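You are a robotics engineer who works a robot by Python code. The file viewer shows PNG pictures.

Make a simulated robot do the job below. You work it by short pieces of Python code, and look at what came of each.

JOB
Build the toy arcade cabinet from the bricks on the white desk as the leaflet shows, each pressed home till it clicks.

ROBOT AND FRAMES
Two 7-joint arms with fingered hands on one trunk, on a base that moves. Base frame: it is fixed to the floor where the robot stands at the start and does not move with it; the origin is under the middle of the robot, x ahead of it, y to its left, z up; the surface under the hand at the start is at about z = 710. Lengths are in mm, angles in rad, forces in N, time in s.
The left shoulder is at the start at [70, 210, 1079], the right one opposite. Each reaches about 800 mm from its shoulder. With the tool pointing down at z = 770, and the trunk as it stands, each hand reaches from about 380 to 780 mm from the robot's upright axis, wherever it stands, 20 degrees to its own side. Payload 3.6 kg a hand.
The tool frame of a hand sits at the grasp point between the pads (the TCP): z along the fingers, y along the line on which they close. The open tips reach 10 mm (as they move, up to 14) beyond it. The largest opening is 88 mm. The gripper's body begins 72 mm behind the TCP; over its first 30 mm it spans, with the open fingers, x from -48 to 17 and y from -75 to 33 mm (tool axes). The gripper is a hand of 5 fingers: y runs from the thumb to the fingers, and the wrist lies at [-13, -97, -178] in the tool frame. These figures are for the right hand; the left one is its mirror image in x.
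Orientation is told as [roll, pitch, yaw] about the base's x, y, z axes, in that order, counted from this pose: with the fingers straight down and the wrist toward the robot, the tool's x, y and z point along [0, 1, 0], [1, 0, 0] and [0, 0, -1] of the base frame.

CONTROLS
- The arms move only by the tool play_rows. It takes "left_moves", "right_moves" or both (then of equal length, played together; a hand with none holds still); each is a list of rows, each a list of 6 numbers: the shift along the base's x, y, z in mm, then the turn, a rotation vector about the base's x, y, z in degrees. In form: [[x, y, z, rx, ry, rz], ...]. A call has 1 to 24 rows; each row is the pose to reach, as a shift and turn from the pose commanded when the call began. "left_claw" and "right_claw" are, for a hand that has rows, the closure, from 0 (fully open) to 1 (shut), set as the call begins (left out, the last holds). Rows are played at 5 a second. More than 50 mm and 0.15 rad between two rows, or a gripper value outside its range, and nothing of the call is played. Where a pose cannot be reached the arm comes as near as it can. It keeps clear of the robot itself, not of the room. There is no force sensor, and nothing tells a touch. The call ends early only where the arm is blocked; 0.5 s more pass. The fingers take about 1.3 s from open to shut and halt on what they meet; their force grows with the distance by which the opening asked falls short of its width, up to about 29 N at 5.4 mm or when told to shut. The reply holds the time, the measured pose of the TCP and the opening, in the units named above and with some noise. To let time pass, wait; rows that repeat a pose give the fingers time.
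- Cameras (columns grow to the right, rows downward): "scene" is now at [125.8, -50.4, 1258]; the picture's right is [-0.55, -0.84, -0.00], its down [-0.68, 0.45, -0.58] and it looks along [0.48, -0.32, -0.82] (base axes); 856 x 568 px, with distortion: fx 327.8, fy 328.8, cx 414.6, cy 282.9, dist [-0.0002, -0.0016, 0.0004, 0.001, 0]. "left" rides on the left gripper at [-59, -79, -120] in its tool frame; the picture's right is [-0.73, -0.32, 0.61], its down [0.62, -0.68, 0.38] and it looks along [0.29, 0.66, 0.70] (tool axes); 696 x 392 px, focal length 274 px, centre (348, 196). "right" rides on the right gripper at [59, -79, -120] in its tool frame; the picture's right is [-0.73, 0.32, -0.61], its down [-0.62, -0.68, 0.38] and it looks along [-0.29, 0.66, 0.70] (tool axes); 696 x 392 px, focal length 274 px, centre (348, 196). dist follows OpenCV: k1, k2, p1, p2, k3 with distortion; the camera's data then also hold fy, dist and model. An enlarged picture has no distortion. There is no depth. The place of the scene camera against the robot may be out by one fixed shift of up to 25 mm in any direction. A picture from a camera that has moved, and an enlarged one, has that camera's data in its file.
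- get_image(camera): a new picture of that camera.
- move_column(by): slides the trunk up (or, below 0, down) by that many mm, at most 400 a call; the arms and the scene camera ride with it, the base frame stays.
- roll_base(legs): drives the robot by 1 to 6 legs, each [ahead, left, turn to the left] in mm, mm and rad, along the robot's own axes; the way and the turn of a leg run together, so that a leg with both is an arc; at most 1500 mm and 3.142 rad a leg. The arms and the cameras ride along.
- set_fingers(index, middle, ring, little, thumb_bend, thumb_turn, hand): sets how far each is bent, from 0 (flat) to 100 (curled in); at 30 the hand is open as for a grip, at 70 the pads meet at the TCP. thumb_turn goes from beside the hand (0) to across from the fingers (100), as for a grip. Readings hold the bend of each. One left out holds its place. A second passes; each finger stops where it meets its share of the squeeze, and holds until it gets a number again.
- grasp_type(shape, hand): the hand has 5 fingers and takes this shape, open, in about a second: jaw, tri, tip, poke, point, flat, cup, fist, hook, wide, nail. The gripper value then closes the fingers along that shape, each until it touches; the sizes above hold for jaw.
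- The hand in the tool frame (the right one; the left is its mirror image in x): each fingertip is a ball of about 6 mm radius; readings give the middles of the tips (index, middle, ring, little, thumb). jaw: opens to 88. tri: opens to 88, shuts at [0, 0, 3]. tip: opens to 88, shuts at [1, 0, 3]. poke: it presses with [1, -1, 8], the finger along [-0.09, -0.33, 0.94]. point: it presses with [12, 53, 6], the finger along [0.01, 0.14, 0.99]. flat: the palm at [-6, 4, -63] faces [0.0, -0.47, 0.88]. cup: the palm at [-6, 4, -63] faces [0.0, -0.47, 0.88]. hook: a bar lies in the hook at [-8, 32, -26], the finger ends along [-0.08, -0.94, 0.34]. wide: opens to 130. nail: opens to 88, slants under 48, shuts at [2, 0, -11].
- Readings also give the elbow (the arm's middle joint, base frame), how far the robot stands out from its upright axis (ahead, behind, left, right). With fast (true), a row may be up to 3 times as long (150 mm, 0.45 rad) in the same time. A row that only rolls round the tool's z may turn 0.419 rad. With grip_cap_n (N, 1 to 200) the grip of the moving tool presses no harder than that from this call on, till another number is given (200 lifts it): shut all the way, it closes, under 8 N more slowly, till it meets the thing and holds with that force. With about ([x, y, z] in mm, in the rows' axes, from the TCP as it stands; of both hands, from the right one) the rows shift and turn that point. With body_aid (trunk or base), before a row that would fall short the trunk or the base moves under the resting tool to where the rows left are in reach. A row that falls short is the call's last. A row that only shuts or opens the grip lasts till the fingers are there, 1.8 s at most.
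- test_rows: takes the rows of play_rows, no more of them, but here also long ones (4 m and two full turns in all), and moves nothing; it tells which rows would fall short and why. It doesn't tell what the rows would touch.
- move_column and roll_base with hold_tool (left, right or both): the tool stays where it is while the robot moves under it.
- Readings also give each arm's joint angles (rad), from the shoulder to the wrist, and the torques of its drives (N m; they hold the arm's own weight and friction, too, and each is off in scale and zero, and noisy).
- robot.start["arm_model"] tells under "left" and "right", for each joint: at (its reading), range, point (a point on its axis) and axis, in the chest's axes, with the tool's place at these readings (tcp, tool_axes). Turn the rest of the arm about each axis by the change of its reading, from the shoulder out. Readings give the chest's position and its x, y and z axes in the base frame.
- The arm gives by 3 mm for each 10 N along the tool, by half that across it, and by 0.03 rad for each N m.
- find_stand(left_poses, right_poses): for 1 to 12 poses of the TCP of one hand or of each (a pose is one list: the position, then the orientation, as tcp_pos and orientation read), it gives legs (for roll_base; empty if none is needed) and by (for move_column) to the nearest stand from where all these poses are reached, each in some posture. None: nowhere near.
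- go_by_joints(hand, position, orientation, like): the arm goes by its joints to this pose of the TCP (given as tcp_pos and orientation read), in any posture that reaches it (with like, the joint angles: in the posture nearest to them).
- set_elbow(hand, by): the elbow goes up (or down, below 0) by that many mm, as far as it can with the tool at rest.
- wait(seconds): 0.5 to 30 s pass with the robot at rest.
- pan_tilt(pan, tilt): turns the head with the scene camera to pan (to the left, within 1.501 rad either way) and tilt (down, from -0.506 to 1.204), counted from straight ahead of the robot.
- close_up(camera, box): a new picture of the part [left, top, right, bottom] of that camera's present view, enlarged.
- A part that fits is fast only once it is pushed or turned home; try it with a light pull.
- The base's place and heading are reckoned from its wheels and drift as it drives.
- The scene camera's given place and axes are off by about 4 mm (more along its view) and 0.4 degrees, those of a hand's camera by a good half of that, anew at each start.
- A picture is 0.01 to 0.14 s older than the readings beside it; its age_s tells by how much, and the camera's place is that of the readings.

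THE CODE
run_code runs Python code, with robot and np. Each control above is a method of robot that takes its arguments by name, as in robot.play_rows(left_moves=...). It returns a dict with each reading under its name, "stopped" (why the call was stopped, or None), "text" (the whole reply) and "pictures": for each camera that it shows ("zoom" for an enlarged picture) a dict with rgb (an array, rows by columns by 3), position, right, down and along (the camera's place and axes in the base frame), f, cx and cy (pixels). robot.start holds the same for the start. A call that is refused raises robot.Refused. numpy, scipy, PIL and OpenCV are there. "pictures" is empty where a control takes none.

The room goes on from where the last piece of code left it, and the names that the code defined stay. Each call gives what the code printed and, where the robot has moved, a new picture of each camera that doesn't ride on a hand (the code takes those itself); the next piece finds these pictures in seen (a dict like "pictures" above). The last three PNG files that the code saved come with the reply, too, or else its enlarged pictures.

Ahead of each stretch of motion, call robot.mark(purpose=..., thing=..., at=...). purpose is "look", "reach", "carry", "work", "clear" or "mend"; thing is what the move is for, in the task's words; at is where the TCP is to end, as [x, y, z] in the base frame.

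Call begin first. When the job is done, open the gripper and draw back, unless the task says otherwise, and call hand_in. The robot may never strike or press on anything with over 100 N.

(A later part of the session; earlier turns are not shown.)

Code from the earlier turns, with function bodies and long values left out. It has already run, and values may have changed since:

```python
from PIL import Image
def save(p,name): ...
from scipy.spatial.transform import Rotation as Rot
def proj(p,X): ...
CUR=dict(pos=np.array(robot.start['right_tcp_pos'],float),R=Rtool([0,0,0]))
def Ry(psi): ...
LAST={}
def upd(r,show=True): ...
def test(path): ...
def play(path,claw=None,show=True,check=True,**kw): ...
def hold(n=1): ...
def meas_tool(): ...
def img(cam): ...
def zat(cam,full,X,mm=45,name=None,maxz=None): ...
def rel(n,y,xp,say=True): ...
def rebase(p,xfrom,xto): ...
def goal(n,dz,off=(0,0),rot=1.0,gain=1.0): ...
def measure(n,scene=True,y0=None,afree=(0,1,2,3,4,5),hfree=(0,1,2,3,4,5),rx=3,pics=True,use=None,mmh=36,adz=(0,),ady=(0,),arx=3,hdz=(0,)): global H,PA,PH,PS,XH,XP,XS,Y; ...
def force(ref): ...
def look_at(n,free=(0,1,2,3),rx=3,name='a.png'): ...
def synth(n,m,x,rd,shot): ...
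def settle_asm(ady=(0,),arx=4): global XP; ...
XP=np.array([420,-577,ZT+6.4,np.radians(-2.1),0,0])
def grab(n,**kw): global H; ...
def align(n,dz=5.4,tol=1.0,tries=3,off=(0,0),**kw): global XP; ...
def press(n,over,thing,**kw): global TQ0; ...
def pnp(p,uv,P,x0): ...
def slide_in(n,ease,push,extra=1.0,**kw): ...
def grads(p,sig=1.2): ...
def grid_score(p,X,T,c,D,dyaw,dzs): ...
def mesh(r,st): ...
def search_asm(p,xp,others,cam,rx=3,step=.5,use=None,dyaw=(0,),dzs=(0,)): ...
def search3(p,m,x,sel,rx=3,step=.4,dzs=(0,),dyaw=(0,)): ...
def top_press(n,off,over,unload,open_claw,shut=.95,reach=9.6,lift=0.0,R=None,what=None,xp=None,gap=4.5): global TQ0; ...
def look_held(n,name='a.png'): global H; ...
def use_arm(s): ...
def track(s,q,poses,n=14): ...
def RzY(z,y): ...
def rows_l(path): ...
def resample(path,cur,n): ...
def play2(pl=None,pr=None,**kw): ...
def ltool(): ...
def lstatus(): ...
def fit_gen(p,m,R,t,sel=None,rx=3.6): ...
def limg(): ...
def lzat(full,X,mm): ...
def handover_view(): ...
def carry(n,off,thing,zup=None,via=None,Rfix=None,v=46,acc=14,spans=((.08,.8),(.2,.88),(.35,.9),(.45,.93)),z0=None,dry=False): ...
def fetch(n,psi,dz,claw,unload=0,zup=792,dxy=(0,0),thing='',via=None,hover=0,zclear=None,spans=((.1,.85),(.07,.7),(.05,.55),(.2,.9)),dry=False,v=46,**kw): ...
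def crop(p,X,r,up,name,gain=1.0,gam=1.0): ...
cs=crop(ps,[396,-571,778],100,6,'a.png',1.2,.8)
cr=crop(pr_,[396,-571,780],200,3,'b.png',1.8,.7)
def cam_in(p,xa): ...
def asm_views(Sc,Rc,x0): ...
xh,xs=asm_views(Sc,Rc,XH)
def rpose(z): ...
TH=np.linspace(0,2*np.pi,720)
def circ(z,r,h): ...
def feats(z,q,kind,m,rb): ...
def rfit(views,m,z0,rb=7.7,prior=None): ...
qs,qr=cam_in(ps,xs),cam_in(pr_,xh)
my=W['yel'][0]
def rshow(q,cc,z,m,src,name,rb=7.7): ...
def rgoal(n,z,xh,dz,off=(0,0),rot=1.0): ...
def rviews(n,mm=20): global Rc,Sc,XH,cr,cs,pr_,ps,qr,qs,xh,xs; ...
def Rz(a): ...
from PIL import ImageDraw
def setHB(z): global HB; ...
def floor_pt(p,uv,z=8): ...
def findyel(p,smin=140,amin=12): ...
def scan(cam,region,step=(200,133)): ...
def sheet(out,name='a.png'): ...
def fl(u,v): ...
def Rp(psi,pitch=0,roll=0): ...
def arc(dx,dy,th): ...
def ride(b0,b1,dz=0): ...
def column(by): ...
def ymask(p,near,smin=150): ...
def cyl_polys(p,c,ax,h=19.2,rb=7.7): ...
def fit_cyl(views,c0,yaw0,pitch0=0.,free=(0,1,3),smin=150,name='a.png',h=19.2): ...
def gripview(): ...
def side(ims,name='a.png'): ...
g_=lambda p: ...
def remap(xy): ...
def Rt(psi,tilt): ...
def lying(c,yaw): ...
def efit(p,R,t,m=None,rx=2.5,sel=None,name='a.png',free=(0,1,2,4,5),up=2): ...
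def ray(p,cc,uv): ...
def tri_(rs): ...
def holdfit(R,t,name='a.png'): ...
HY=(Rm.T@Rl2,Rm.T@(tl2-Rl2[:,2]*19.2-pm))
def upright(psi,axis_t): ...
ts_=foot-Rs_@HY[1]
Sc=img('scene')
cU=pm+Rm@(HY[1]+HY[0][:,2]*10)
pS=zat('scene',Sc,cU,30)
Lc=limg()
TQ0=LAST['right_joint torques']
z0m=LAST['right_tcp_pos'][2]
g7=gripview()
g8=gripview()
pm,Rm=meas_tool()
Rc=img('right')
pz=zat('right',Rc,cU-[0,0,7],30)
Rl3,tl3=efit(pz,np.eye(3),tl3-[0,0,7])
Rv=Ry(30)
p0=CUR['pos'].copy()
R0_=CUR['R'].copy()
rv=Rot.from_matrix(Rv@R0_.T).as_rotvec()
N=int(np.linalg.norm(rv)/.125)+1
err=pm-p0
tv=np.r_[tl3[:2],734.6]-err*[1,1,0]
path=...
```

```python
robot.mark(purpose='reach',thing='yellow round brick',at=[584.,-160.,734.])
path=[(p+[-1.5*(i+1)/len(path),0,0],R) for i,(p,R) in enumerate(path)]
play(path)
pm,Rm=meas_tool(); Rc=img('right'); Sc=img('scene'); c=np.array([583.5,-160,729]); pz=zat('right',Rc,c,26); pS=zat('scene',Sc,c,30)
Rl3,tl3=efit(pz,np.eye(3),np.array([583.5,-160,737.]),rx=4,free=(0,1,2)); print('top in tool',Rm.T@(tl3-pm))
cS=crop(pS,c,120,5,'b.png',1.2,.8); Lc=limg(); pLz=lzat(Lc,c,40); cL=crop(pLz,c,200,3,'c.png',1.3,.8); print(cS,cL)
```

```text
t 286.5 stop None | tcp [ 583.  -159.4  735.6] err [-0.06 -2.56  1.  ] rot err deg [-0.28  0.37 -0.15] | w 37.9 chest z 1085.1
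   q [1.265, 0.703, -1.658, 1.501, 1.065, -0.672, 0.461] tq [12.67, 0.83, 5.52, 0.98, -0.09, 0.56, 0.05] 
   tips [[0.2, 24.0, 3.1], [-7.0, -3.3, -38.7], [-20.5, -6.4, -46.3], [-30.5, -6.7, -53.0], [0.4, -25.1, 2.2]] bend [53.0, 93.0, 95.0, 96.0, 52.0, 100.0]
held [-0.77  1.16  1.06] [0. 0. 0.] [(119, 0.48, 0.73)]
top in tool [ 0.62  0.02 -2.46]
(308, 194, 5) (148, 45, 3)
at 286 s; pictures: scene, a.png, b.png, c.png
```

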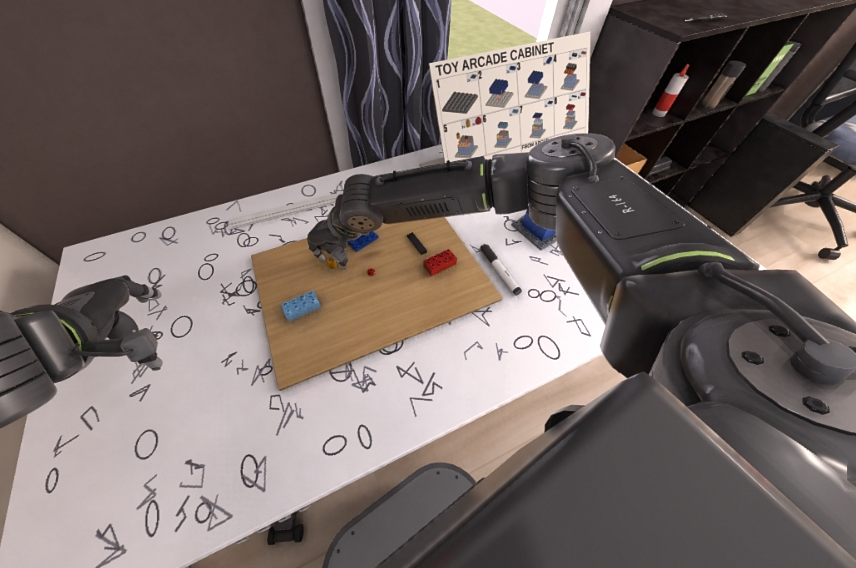

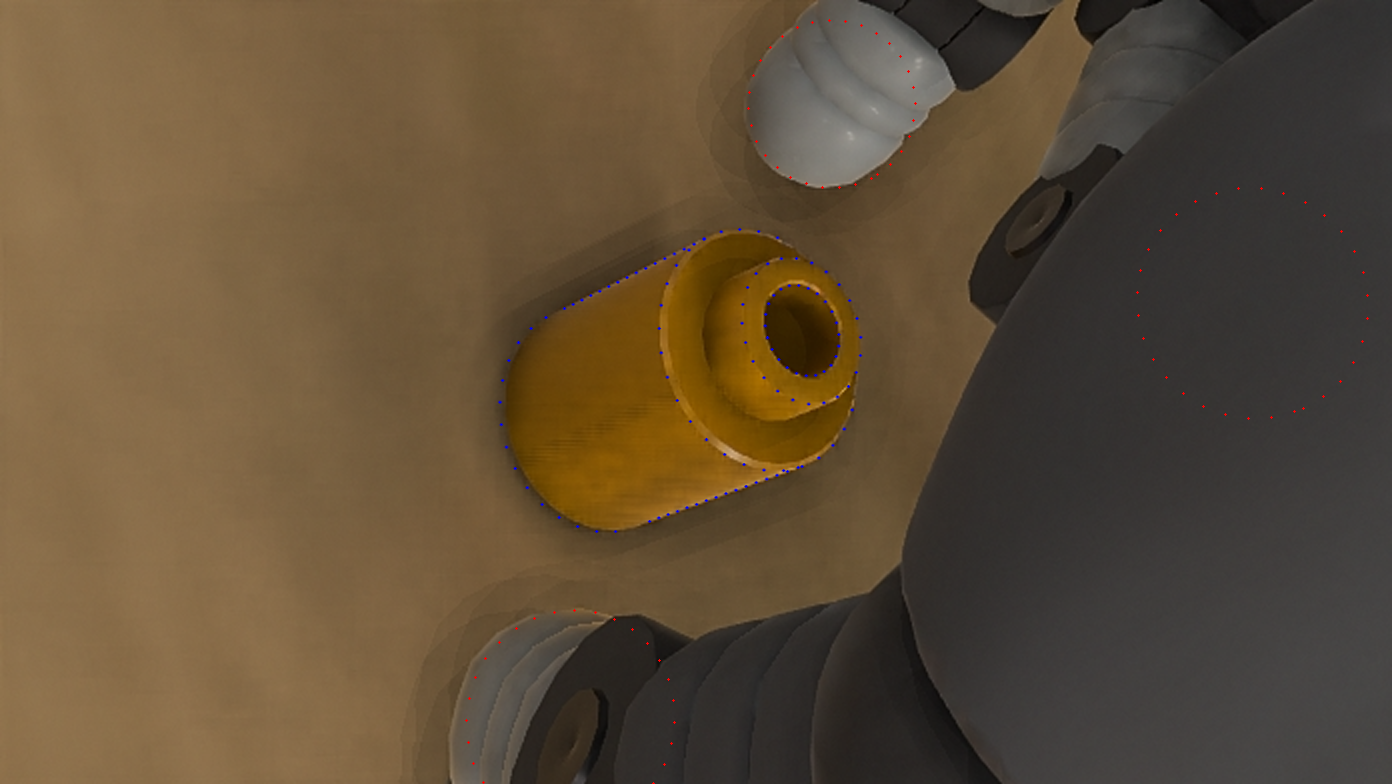

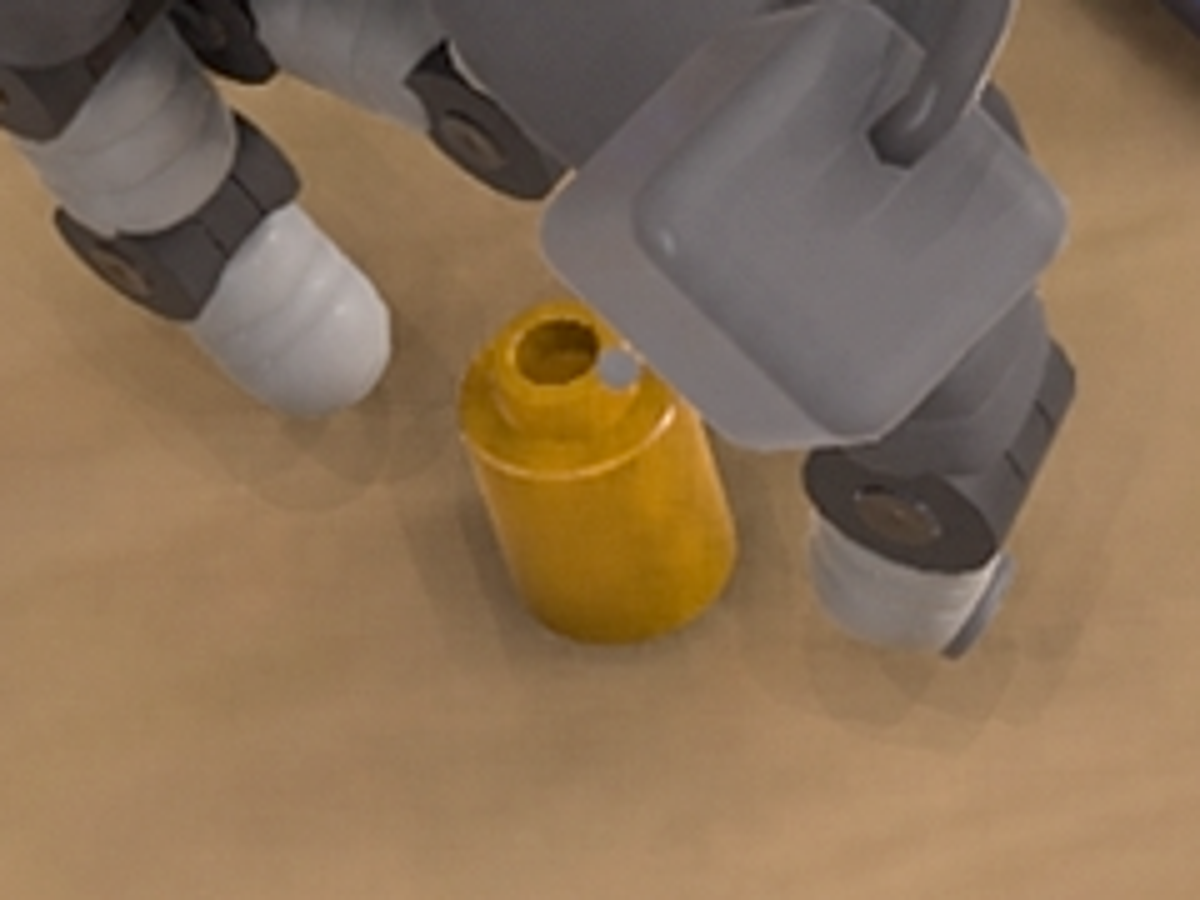

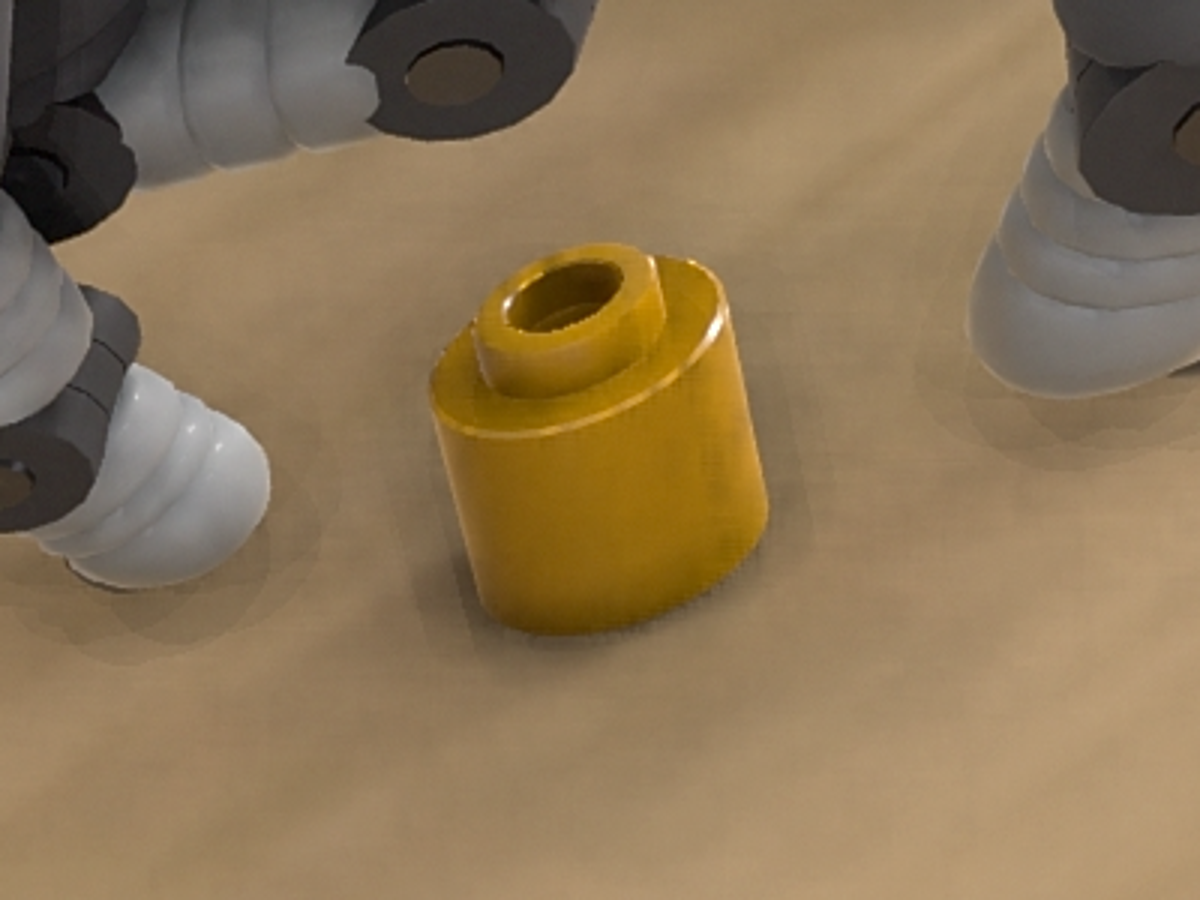

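```python
play([(CUR['pos']+CUR['R']@[0.2,1.8,0],CUR['R'])],show=False)
play(hold(1),claw=1.0,grip_cap_n=8)
r=robot.wait(seconds=.5); upd(r)
pm,Rm=meas_tool(); Rc=img('right'); Sc=img('scene'); pz=zat('right',Rc,c,26); pS=zat('scene',Sc,c,30); g9=gripview()
Rl4,tl4=holdfit(np.eye(3),pm+Rm@[.6,-2.5,-2.5]); print('axis',Rl4[:,2].round(3),'top in tool',Rm.T@(tl4-pm))
cS=crop(pS,c,120,5,'b.png',1.2,.8); Lc=limg(); pLz=lzat(Lc,c,40); cL=crop(pLz,c,200,3,'c.png',1.3,.8)
```

```text
t 289.1 stop None | tcp [ 584.1 -159.5  735. ] err [-0.42 -3.73  0.4 ] rot err deg [-0.28  0.37 -0.15] | w 13.8 chest z 1085.1
   q [1.264, 0.698, -1.658, 1.492, 1.065, -0.672, 0.457] tq [12.74, 0.71, 5.76, 1.2, -0.15, 0.66, 0.04] 
   tips [[0.5, 10.9, 3.0], [-6.5, -3.2, -45.3], [-20.7, -5.7, -51.5], [-30.1, -7.1, -55.6], [-0.2, -13.3, 0.8]] bend [66.0, 97.0, 99.0, 100.0, 64.0, 100.0]
t 289.6 stop None | tcp [ 584.2 -159.4  735.1] err [-0.32 -3.63  0.5 ] rot err deg [-0.28  0.37 -0.15] | w 13.8 chest z 1085.1
   q [1.264, 0.698, -1.658, 1.492, 1.065, -0.672, 0.457] tq [12.75, 0.85, 5.64, 1.16, -0.15, 0.59, 0.04] 
   tips [[0.5, 10.9, 3.0], [-7.0, -3.1, -47.7], [-20.8, -6.3, -53.1], [-29.7, -7.4, -58.1], [-0.2, -13.3, 0.8]] bend [66.0, 100.0, 100.0, 100.0, 64.0, 100.0]
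held [ 2.84  1.16 -0.57] [0.   0.16 0.02] [(88, 0.4, 0.82)]
axis [ 0. -0.  1.] top in tool [ 0.19  0.54 -1.96]
at 290 s; pictures: scene, a.png, b.png, c.png
```

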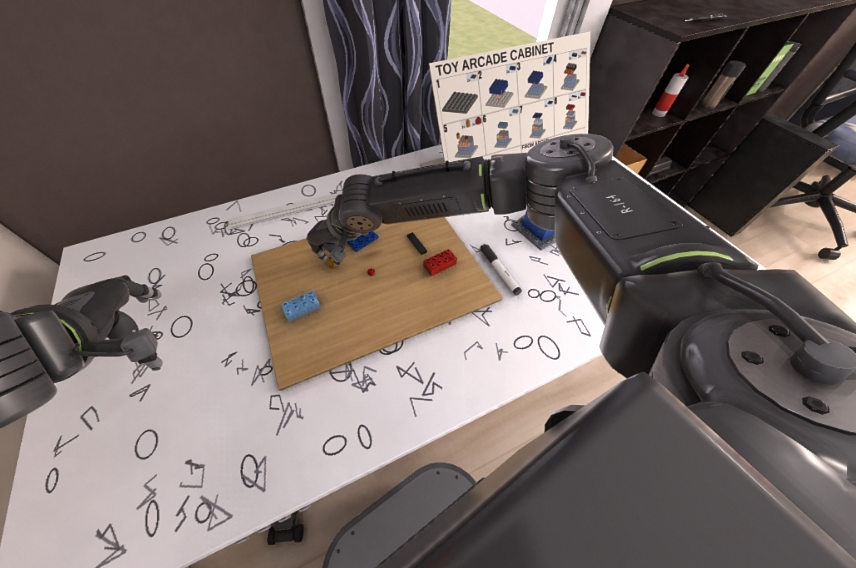

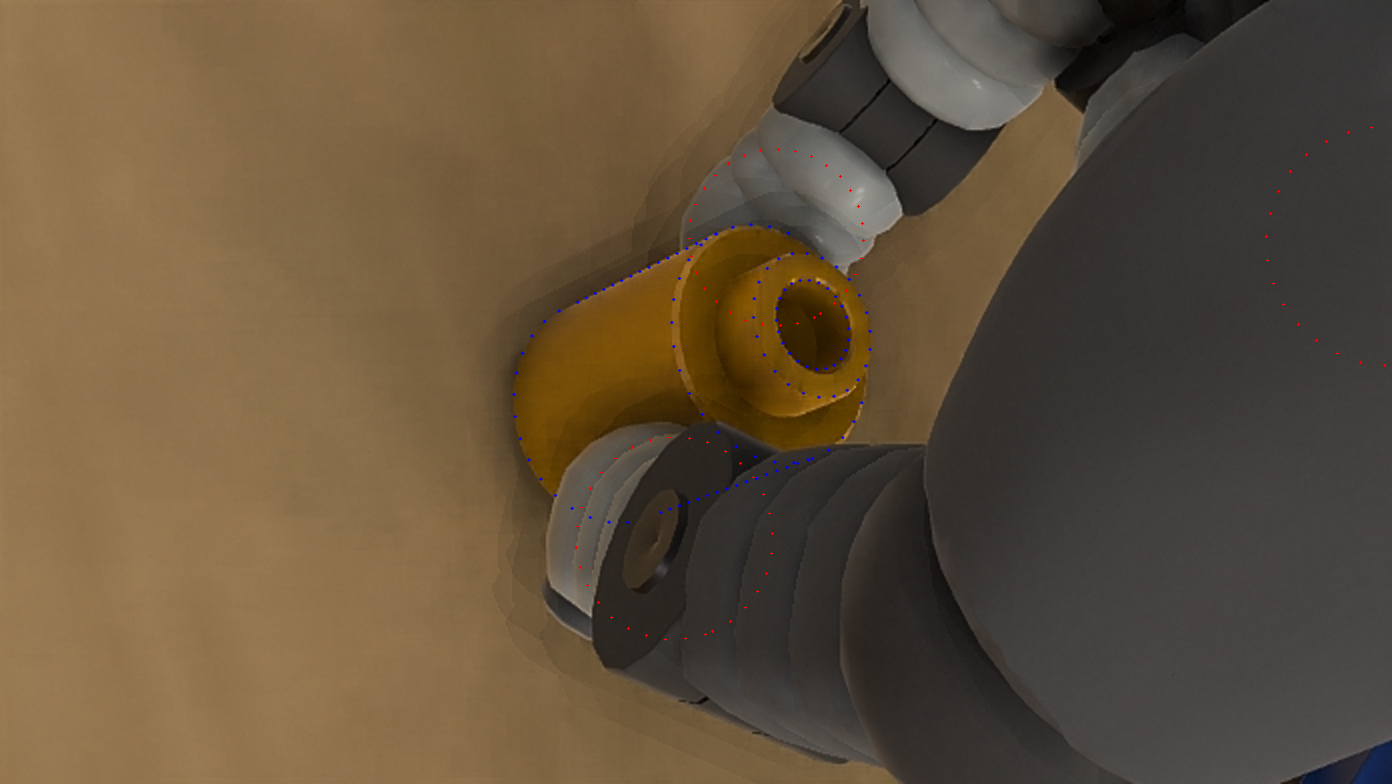

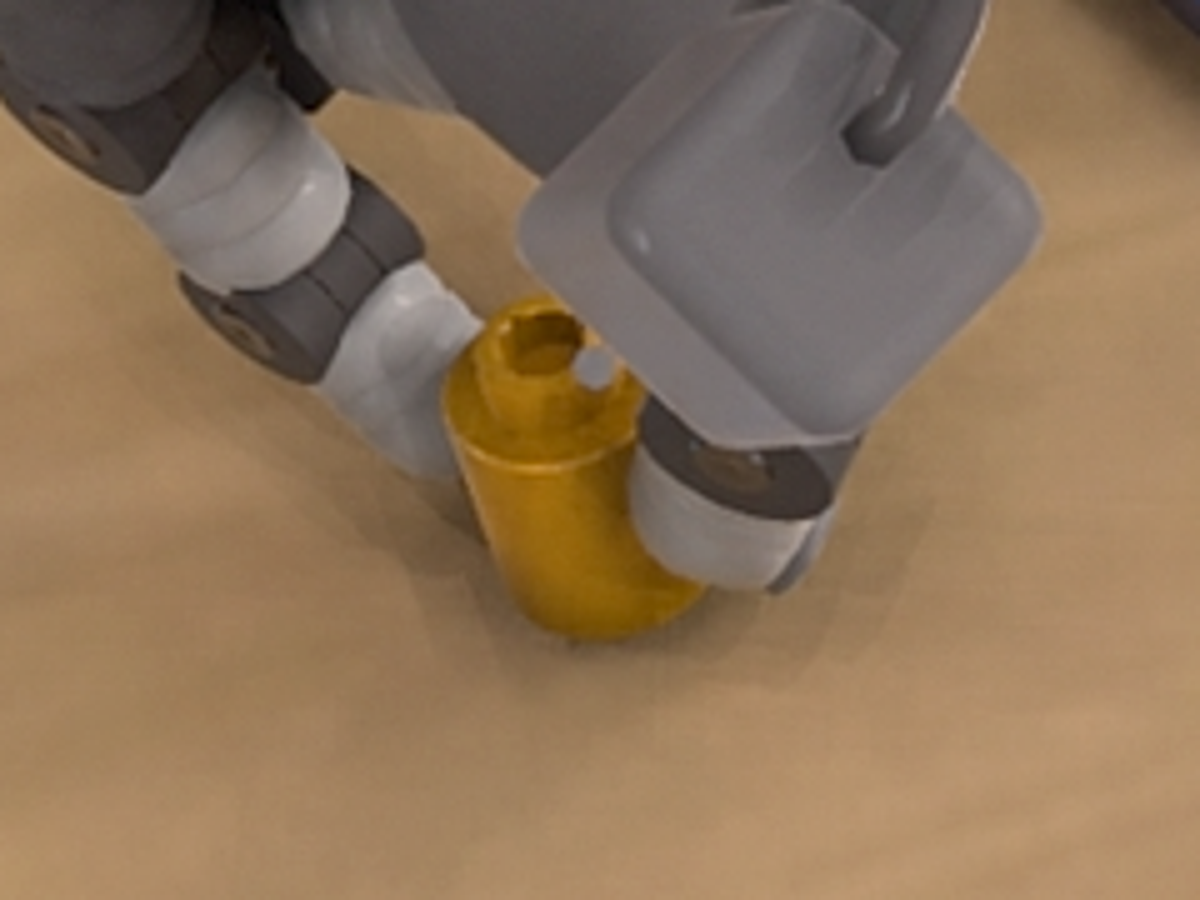

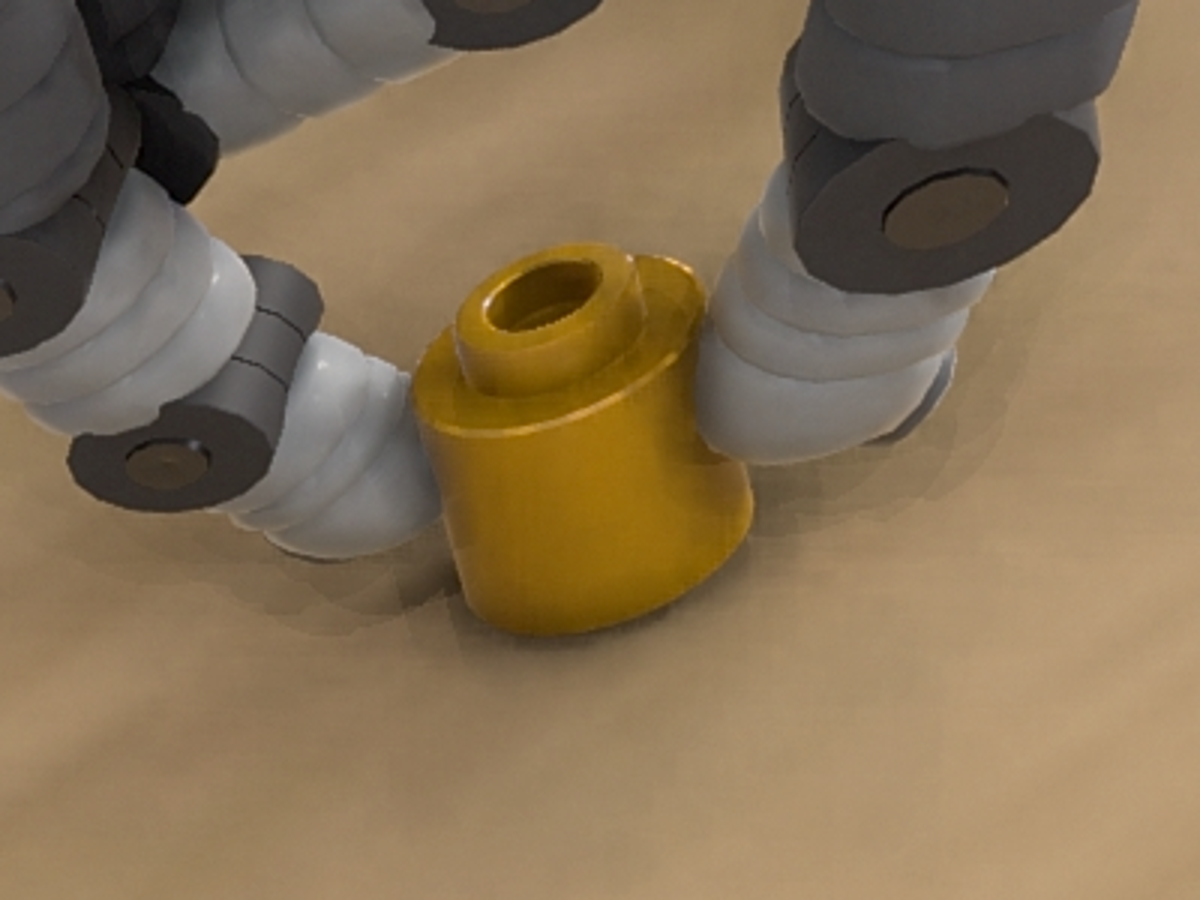

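```python
H=(Rm.T@Rl4,Rm.T@(tl4-pm)); HB=(H[0],H[1]-H[0][:,2]*19.2)
carry('yel',(0,0,9),'yellow round brick',zup=798,Rfix=Ry(-80),via=[[420,-480,792]],z0=770,v=42,acc=11,spans=((.08,.85),(.15,.9),(.3,.92)))
g10=gripview(); side([g9,g10],'c.png')
Sc=img('scene'); Rc=img('right')
ph=zat('right',Rc,XP[:3]+[0,0,35],45); XH=search_asm(ph,XP,[],'right',4,dyaw=(-1,0,1)); print(XH)
zp=rviews('yel'); print(cs,cr)
```

```text
[ 385.21 -577.32  786.47] [  0.   0. -80.]
(0.08, 0.85) 22 every row is in reach
right fingertips at the last pose, as now bent (base frame): [[388.0, -591.0, 784.0], [377.0, -579.0, 835.0], [363.0, -578.0, 84
t 295.2 stop None | tcp [ 382.5 -578.8  785.8] err [-2.71 -1.48 -0.67] rot err deg [ 0.33  0.12 -0.16] | w 13.1 chest z 1087.1
   q [1.803, 1.545, -2.192, 1.805, 0.815, -1.314, 1.864] tq [6.11, -1.85, 5.55, 0.7, -0.43, -0.15, 0.06] 
   tips [[0.5, 10.9, 3.0], [-6.6, -2.3, -49.2], [-20.9, -5.0, -55.4], [-31.3, -4.6, -59.1], [1.0, -13.4, 1.9]] bend [66.0, 100.0, 100.0, 100.0, 64.0, 100.0]
[ 409.09 -606.19  715.43   -0.03    0.      0.  ]
asm [ 409.06 -605.95  715.27] yaw [-1.79  0.28  0.01] n 655 med 0.37 in 0.9
asm [ 410.22 -607.76  714.81] yaw [-1.36  0.28  0.01] n 1034 med 0.44 in 0.85
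predicted bottom [-3.05  2.01  8.34] [-0.42 -0.2 ]
(328, 209, 6) (147, 45, 3)
at 295 s; pictures: scene, b0.png, a.png, b.png
```

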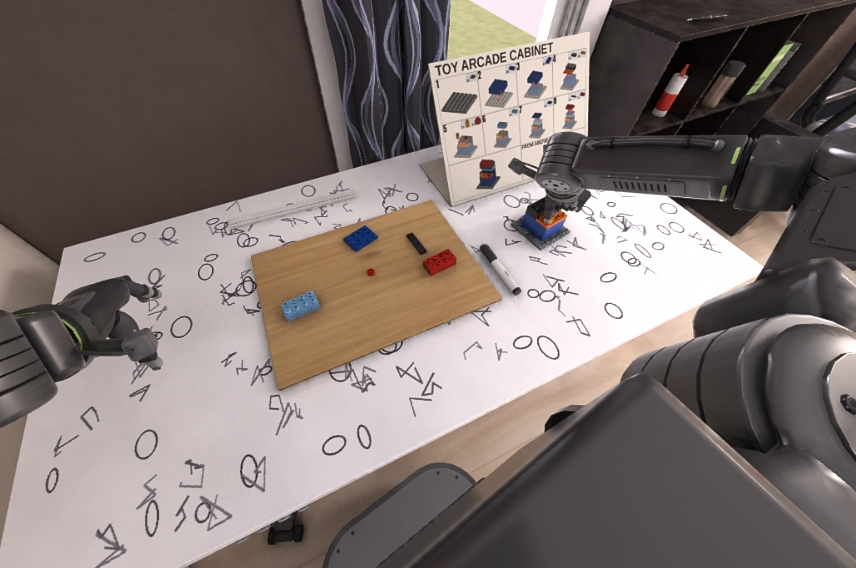

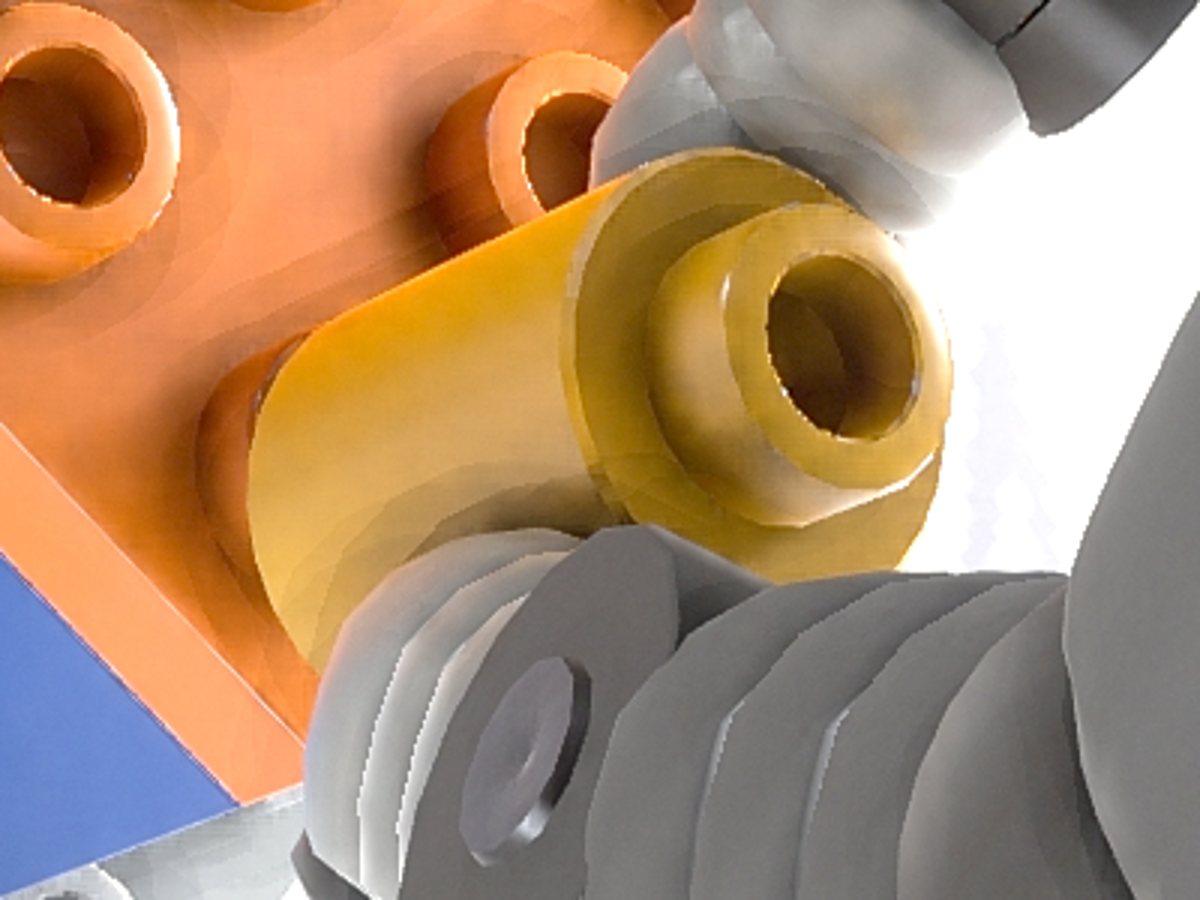

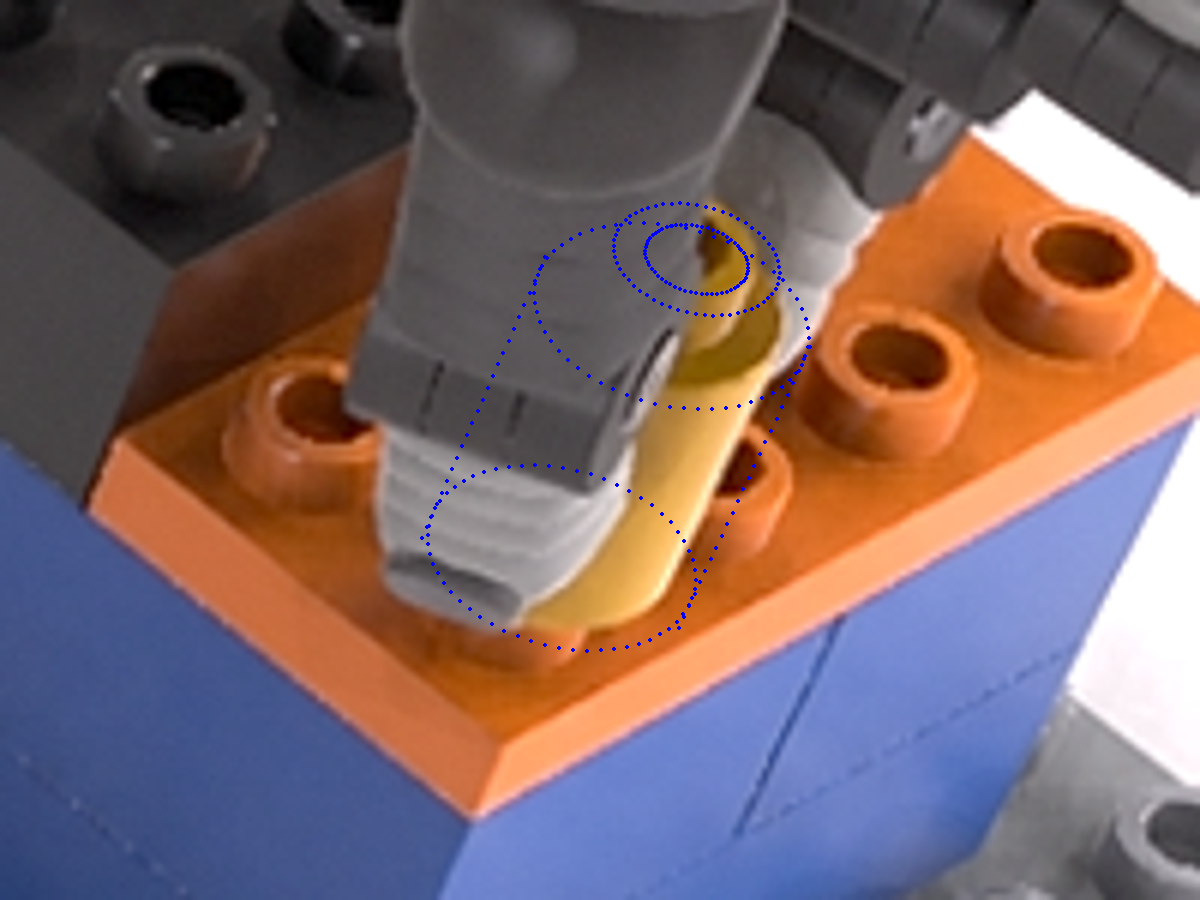

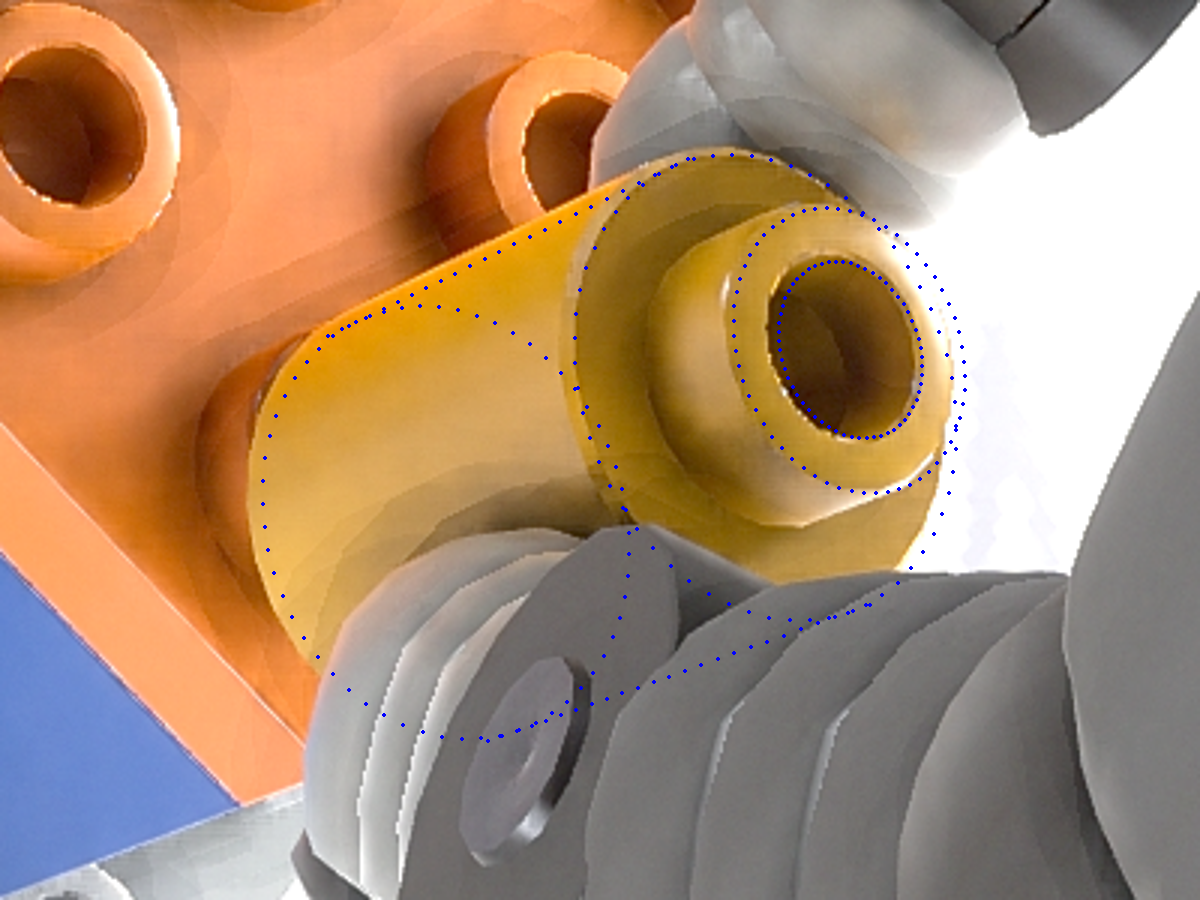

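```python
oS={'bot':[(530,622),(570,630),(615,625),(650,607)],'side':[(672,572),(700,512),(735,440),(765,375)],'top':[(672,387),(720,380),(760,362),(780,325),(772,285)],'so':[(712,203),(745,228),(757,255)]}
oR={'bot':[(300,340),(265,395),(250,460),(252,530),(275,610),(310,665)],'side':[(360,303),(450,258),(540,215),(610,180)],'top':[(720,147),(660,160),(600,205),(567,280),(560,360),(575,440),(610,505),(940,480),(925,530),(900,568)],
    'so':[(800,202),(750,230),(722,290),(730,370),(770,445),(830,485),(885,488),(935,450),(952,380)],'si':[(830,252),(785,270),(767,325),(785,395),(830,432),(875,440),(910,410),(920,360),(900,295),(865,262)]}
zb=rfit([(qs,cs,oS),(qr,cr,oR)],my,zp); z2=rfit([(qr,cr,oR)],my,zb)
def showfit(z,m):
    rshow(qs,cs,z,m,'a0.png','a.png'); rshow(qr,cr,z,m,'b0.png','b.png')
    for q,cc,nm in((qs,cs,'a.png'),(qr,cr,'b.png')):
        I=Image.open(nm); D=ImageDraw.Draw(I); P=[]
        for u0 in(-24,-8):
            for v0 in(24,8,-8,-24): P.append(np.c_[u0+4.63*np.cos(TH[::24]),v0+4.63*np.sin(TH[::24]),49.15+0*TH[::24]])
        s=np.linspace(-31.8,0,40); s2=np.linspace(-31.8,31.8,80)
        for zz in(44.8,38.4): P+=[np.c_[s,31.8+0*s,zz+0*s],np.c_[-31.8+0*s2,s2,zz+0*s2],np.c_[s,-31.8+0*s,zz+0*s]]
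        for u,v in (proj(q,np.vstack(P))-[cc[0]-.5,cc[1]-.5])*cc[2]: D.ellipse([u-1.5,v-1.5,u+1.5,v+1.5],fill=(0,255,0))
        I.save(nm)
showfit(zb,my)
```

```text
bottom [-25.98  27.46  54.92] tilt deg [-0.8  -0.26] rms 0.163
bottom [-25.92  27.36  54.97] tilt deg [-1.03 -0.43] rms 0.108
at 295 s; pictures: a.png, b.png
```

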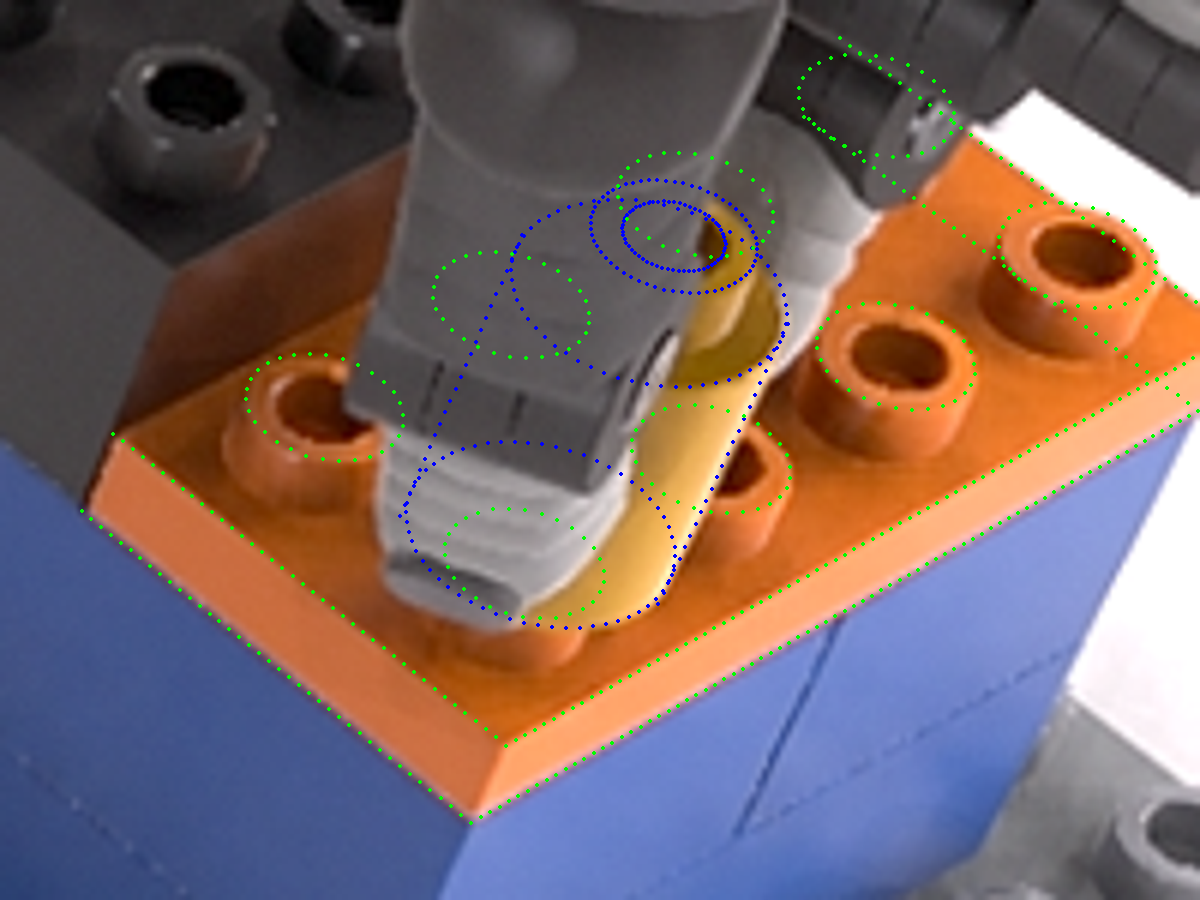

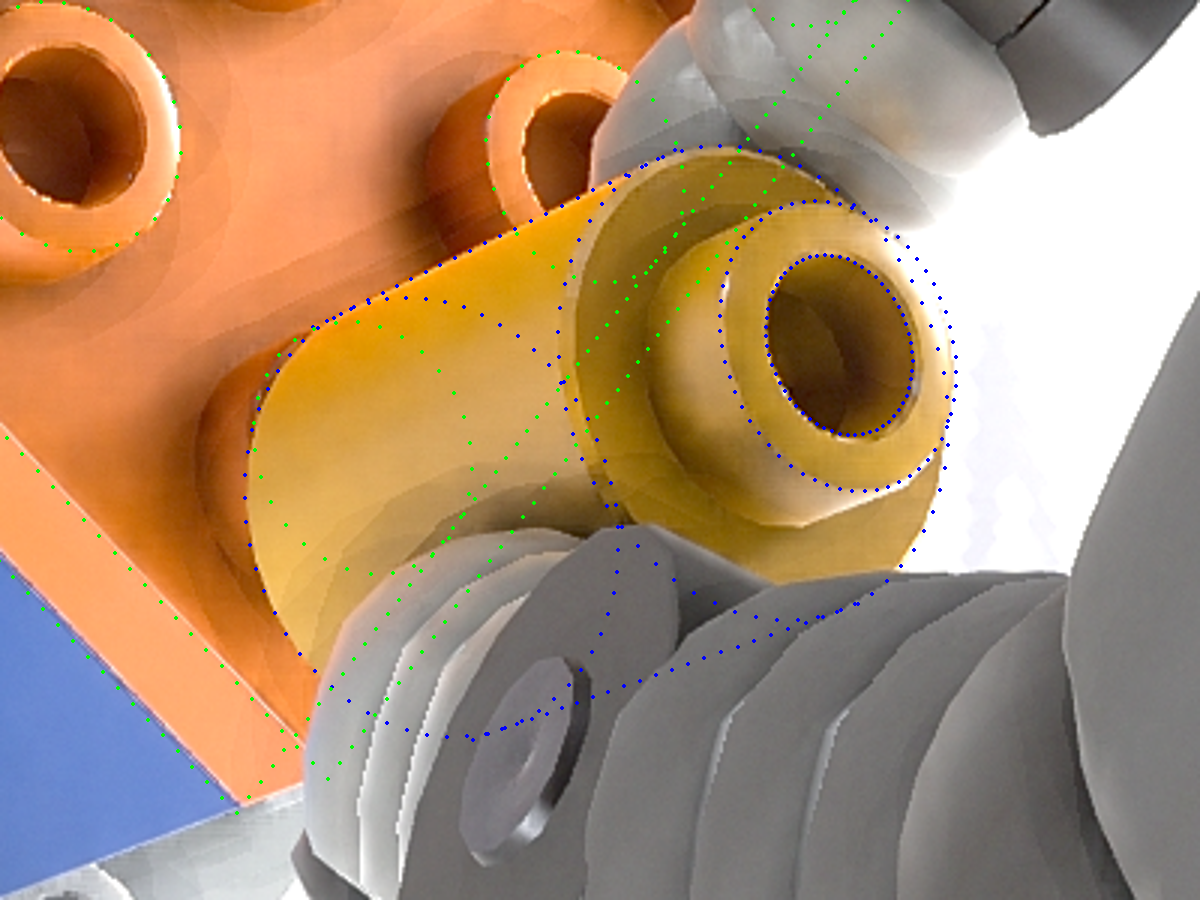

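```python
setHB(zb)
pos,R=rgoal('yel',zb,xh,5.5,rot=1.0); dd=pos-CUR['pos']; print(dd); p0=CUR['pos'].copy()
play([(p0+dd*[.7,.7,.5],R),(pos,R)])
zp=rviews('yel'); showfit(zp,my)
```

```text
[ 1.93 -3.72 -4.64]
t 295.9 stop None | tcp [ 386.1 -583.1  781.4] err [-1.04 -2.06 -0.43] rot err deg [ 0.18  0.12 -0.04] | w 13.1 chest z 1087.1
   q [1.792, 1.531, -2.194, 1.77, 0.838, -1.286, 1.85] tq [5.41, -2.45, 5.08, 0.31, -0.39, 0.01, 0.06] 
   tips [[0.5, 10.9, 3.0], [-6.6, -2.3, -49.2], [-20.9, -5.0, -55.4], [-31.3, -4.6, -59.1], [1.0, -13.4, 1.9]] bend [66.0, 100.0, 100.0, 100.0, 64.0, 100.0]
asm [ 409.59 -606.63  714.9 ] yaw [-1.66  0.13  0.05] n 656 med 0.38 in 0.9
asm [ 410.07 -607.71  715.  ] yaw [-1.46  0.13  0.05] n 1015 med 0.43 in 0.85
predicted bottom [1.16 0.02 6.16] [-0.01 -0.04]
at 296 s; pictures: scene, b0.png, a.png, b.png
```

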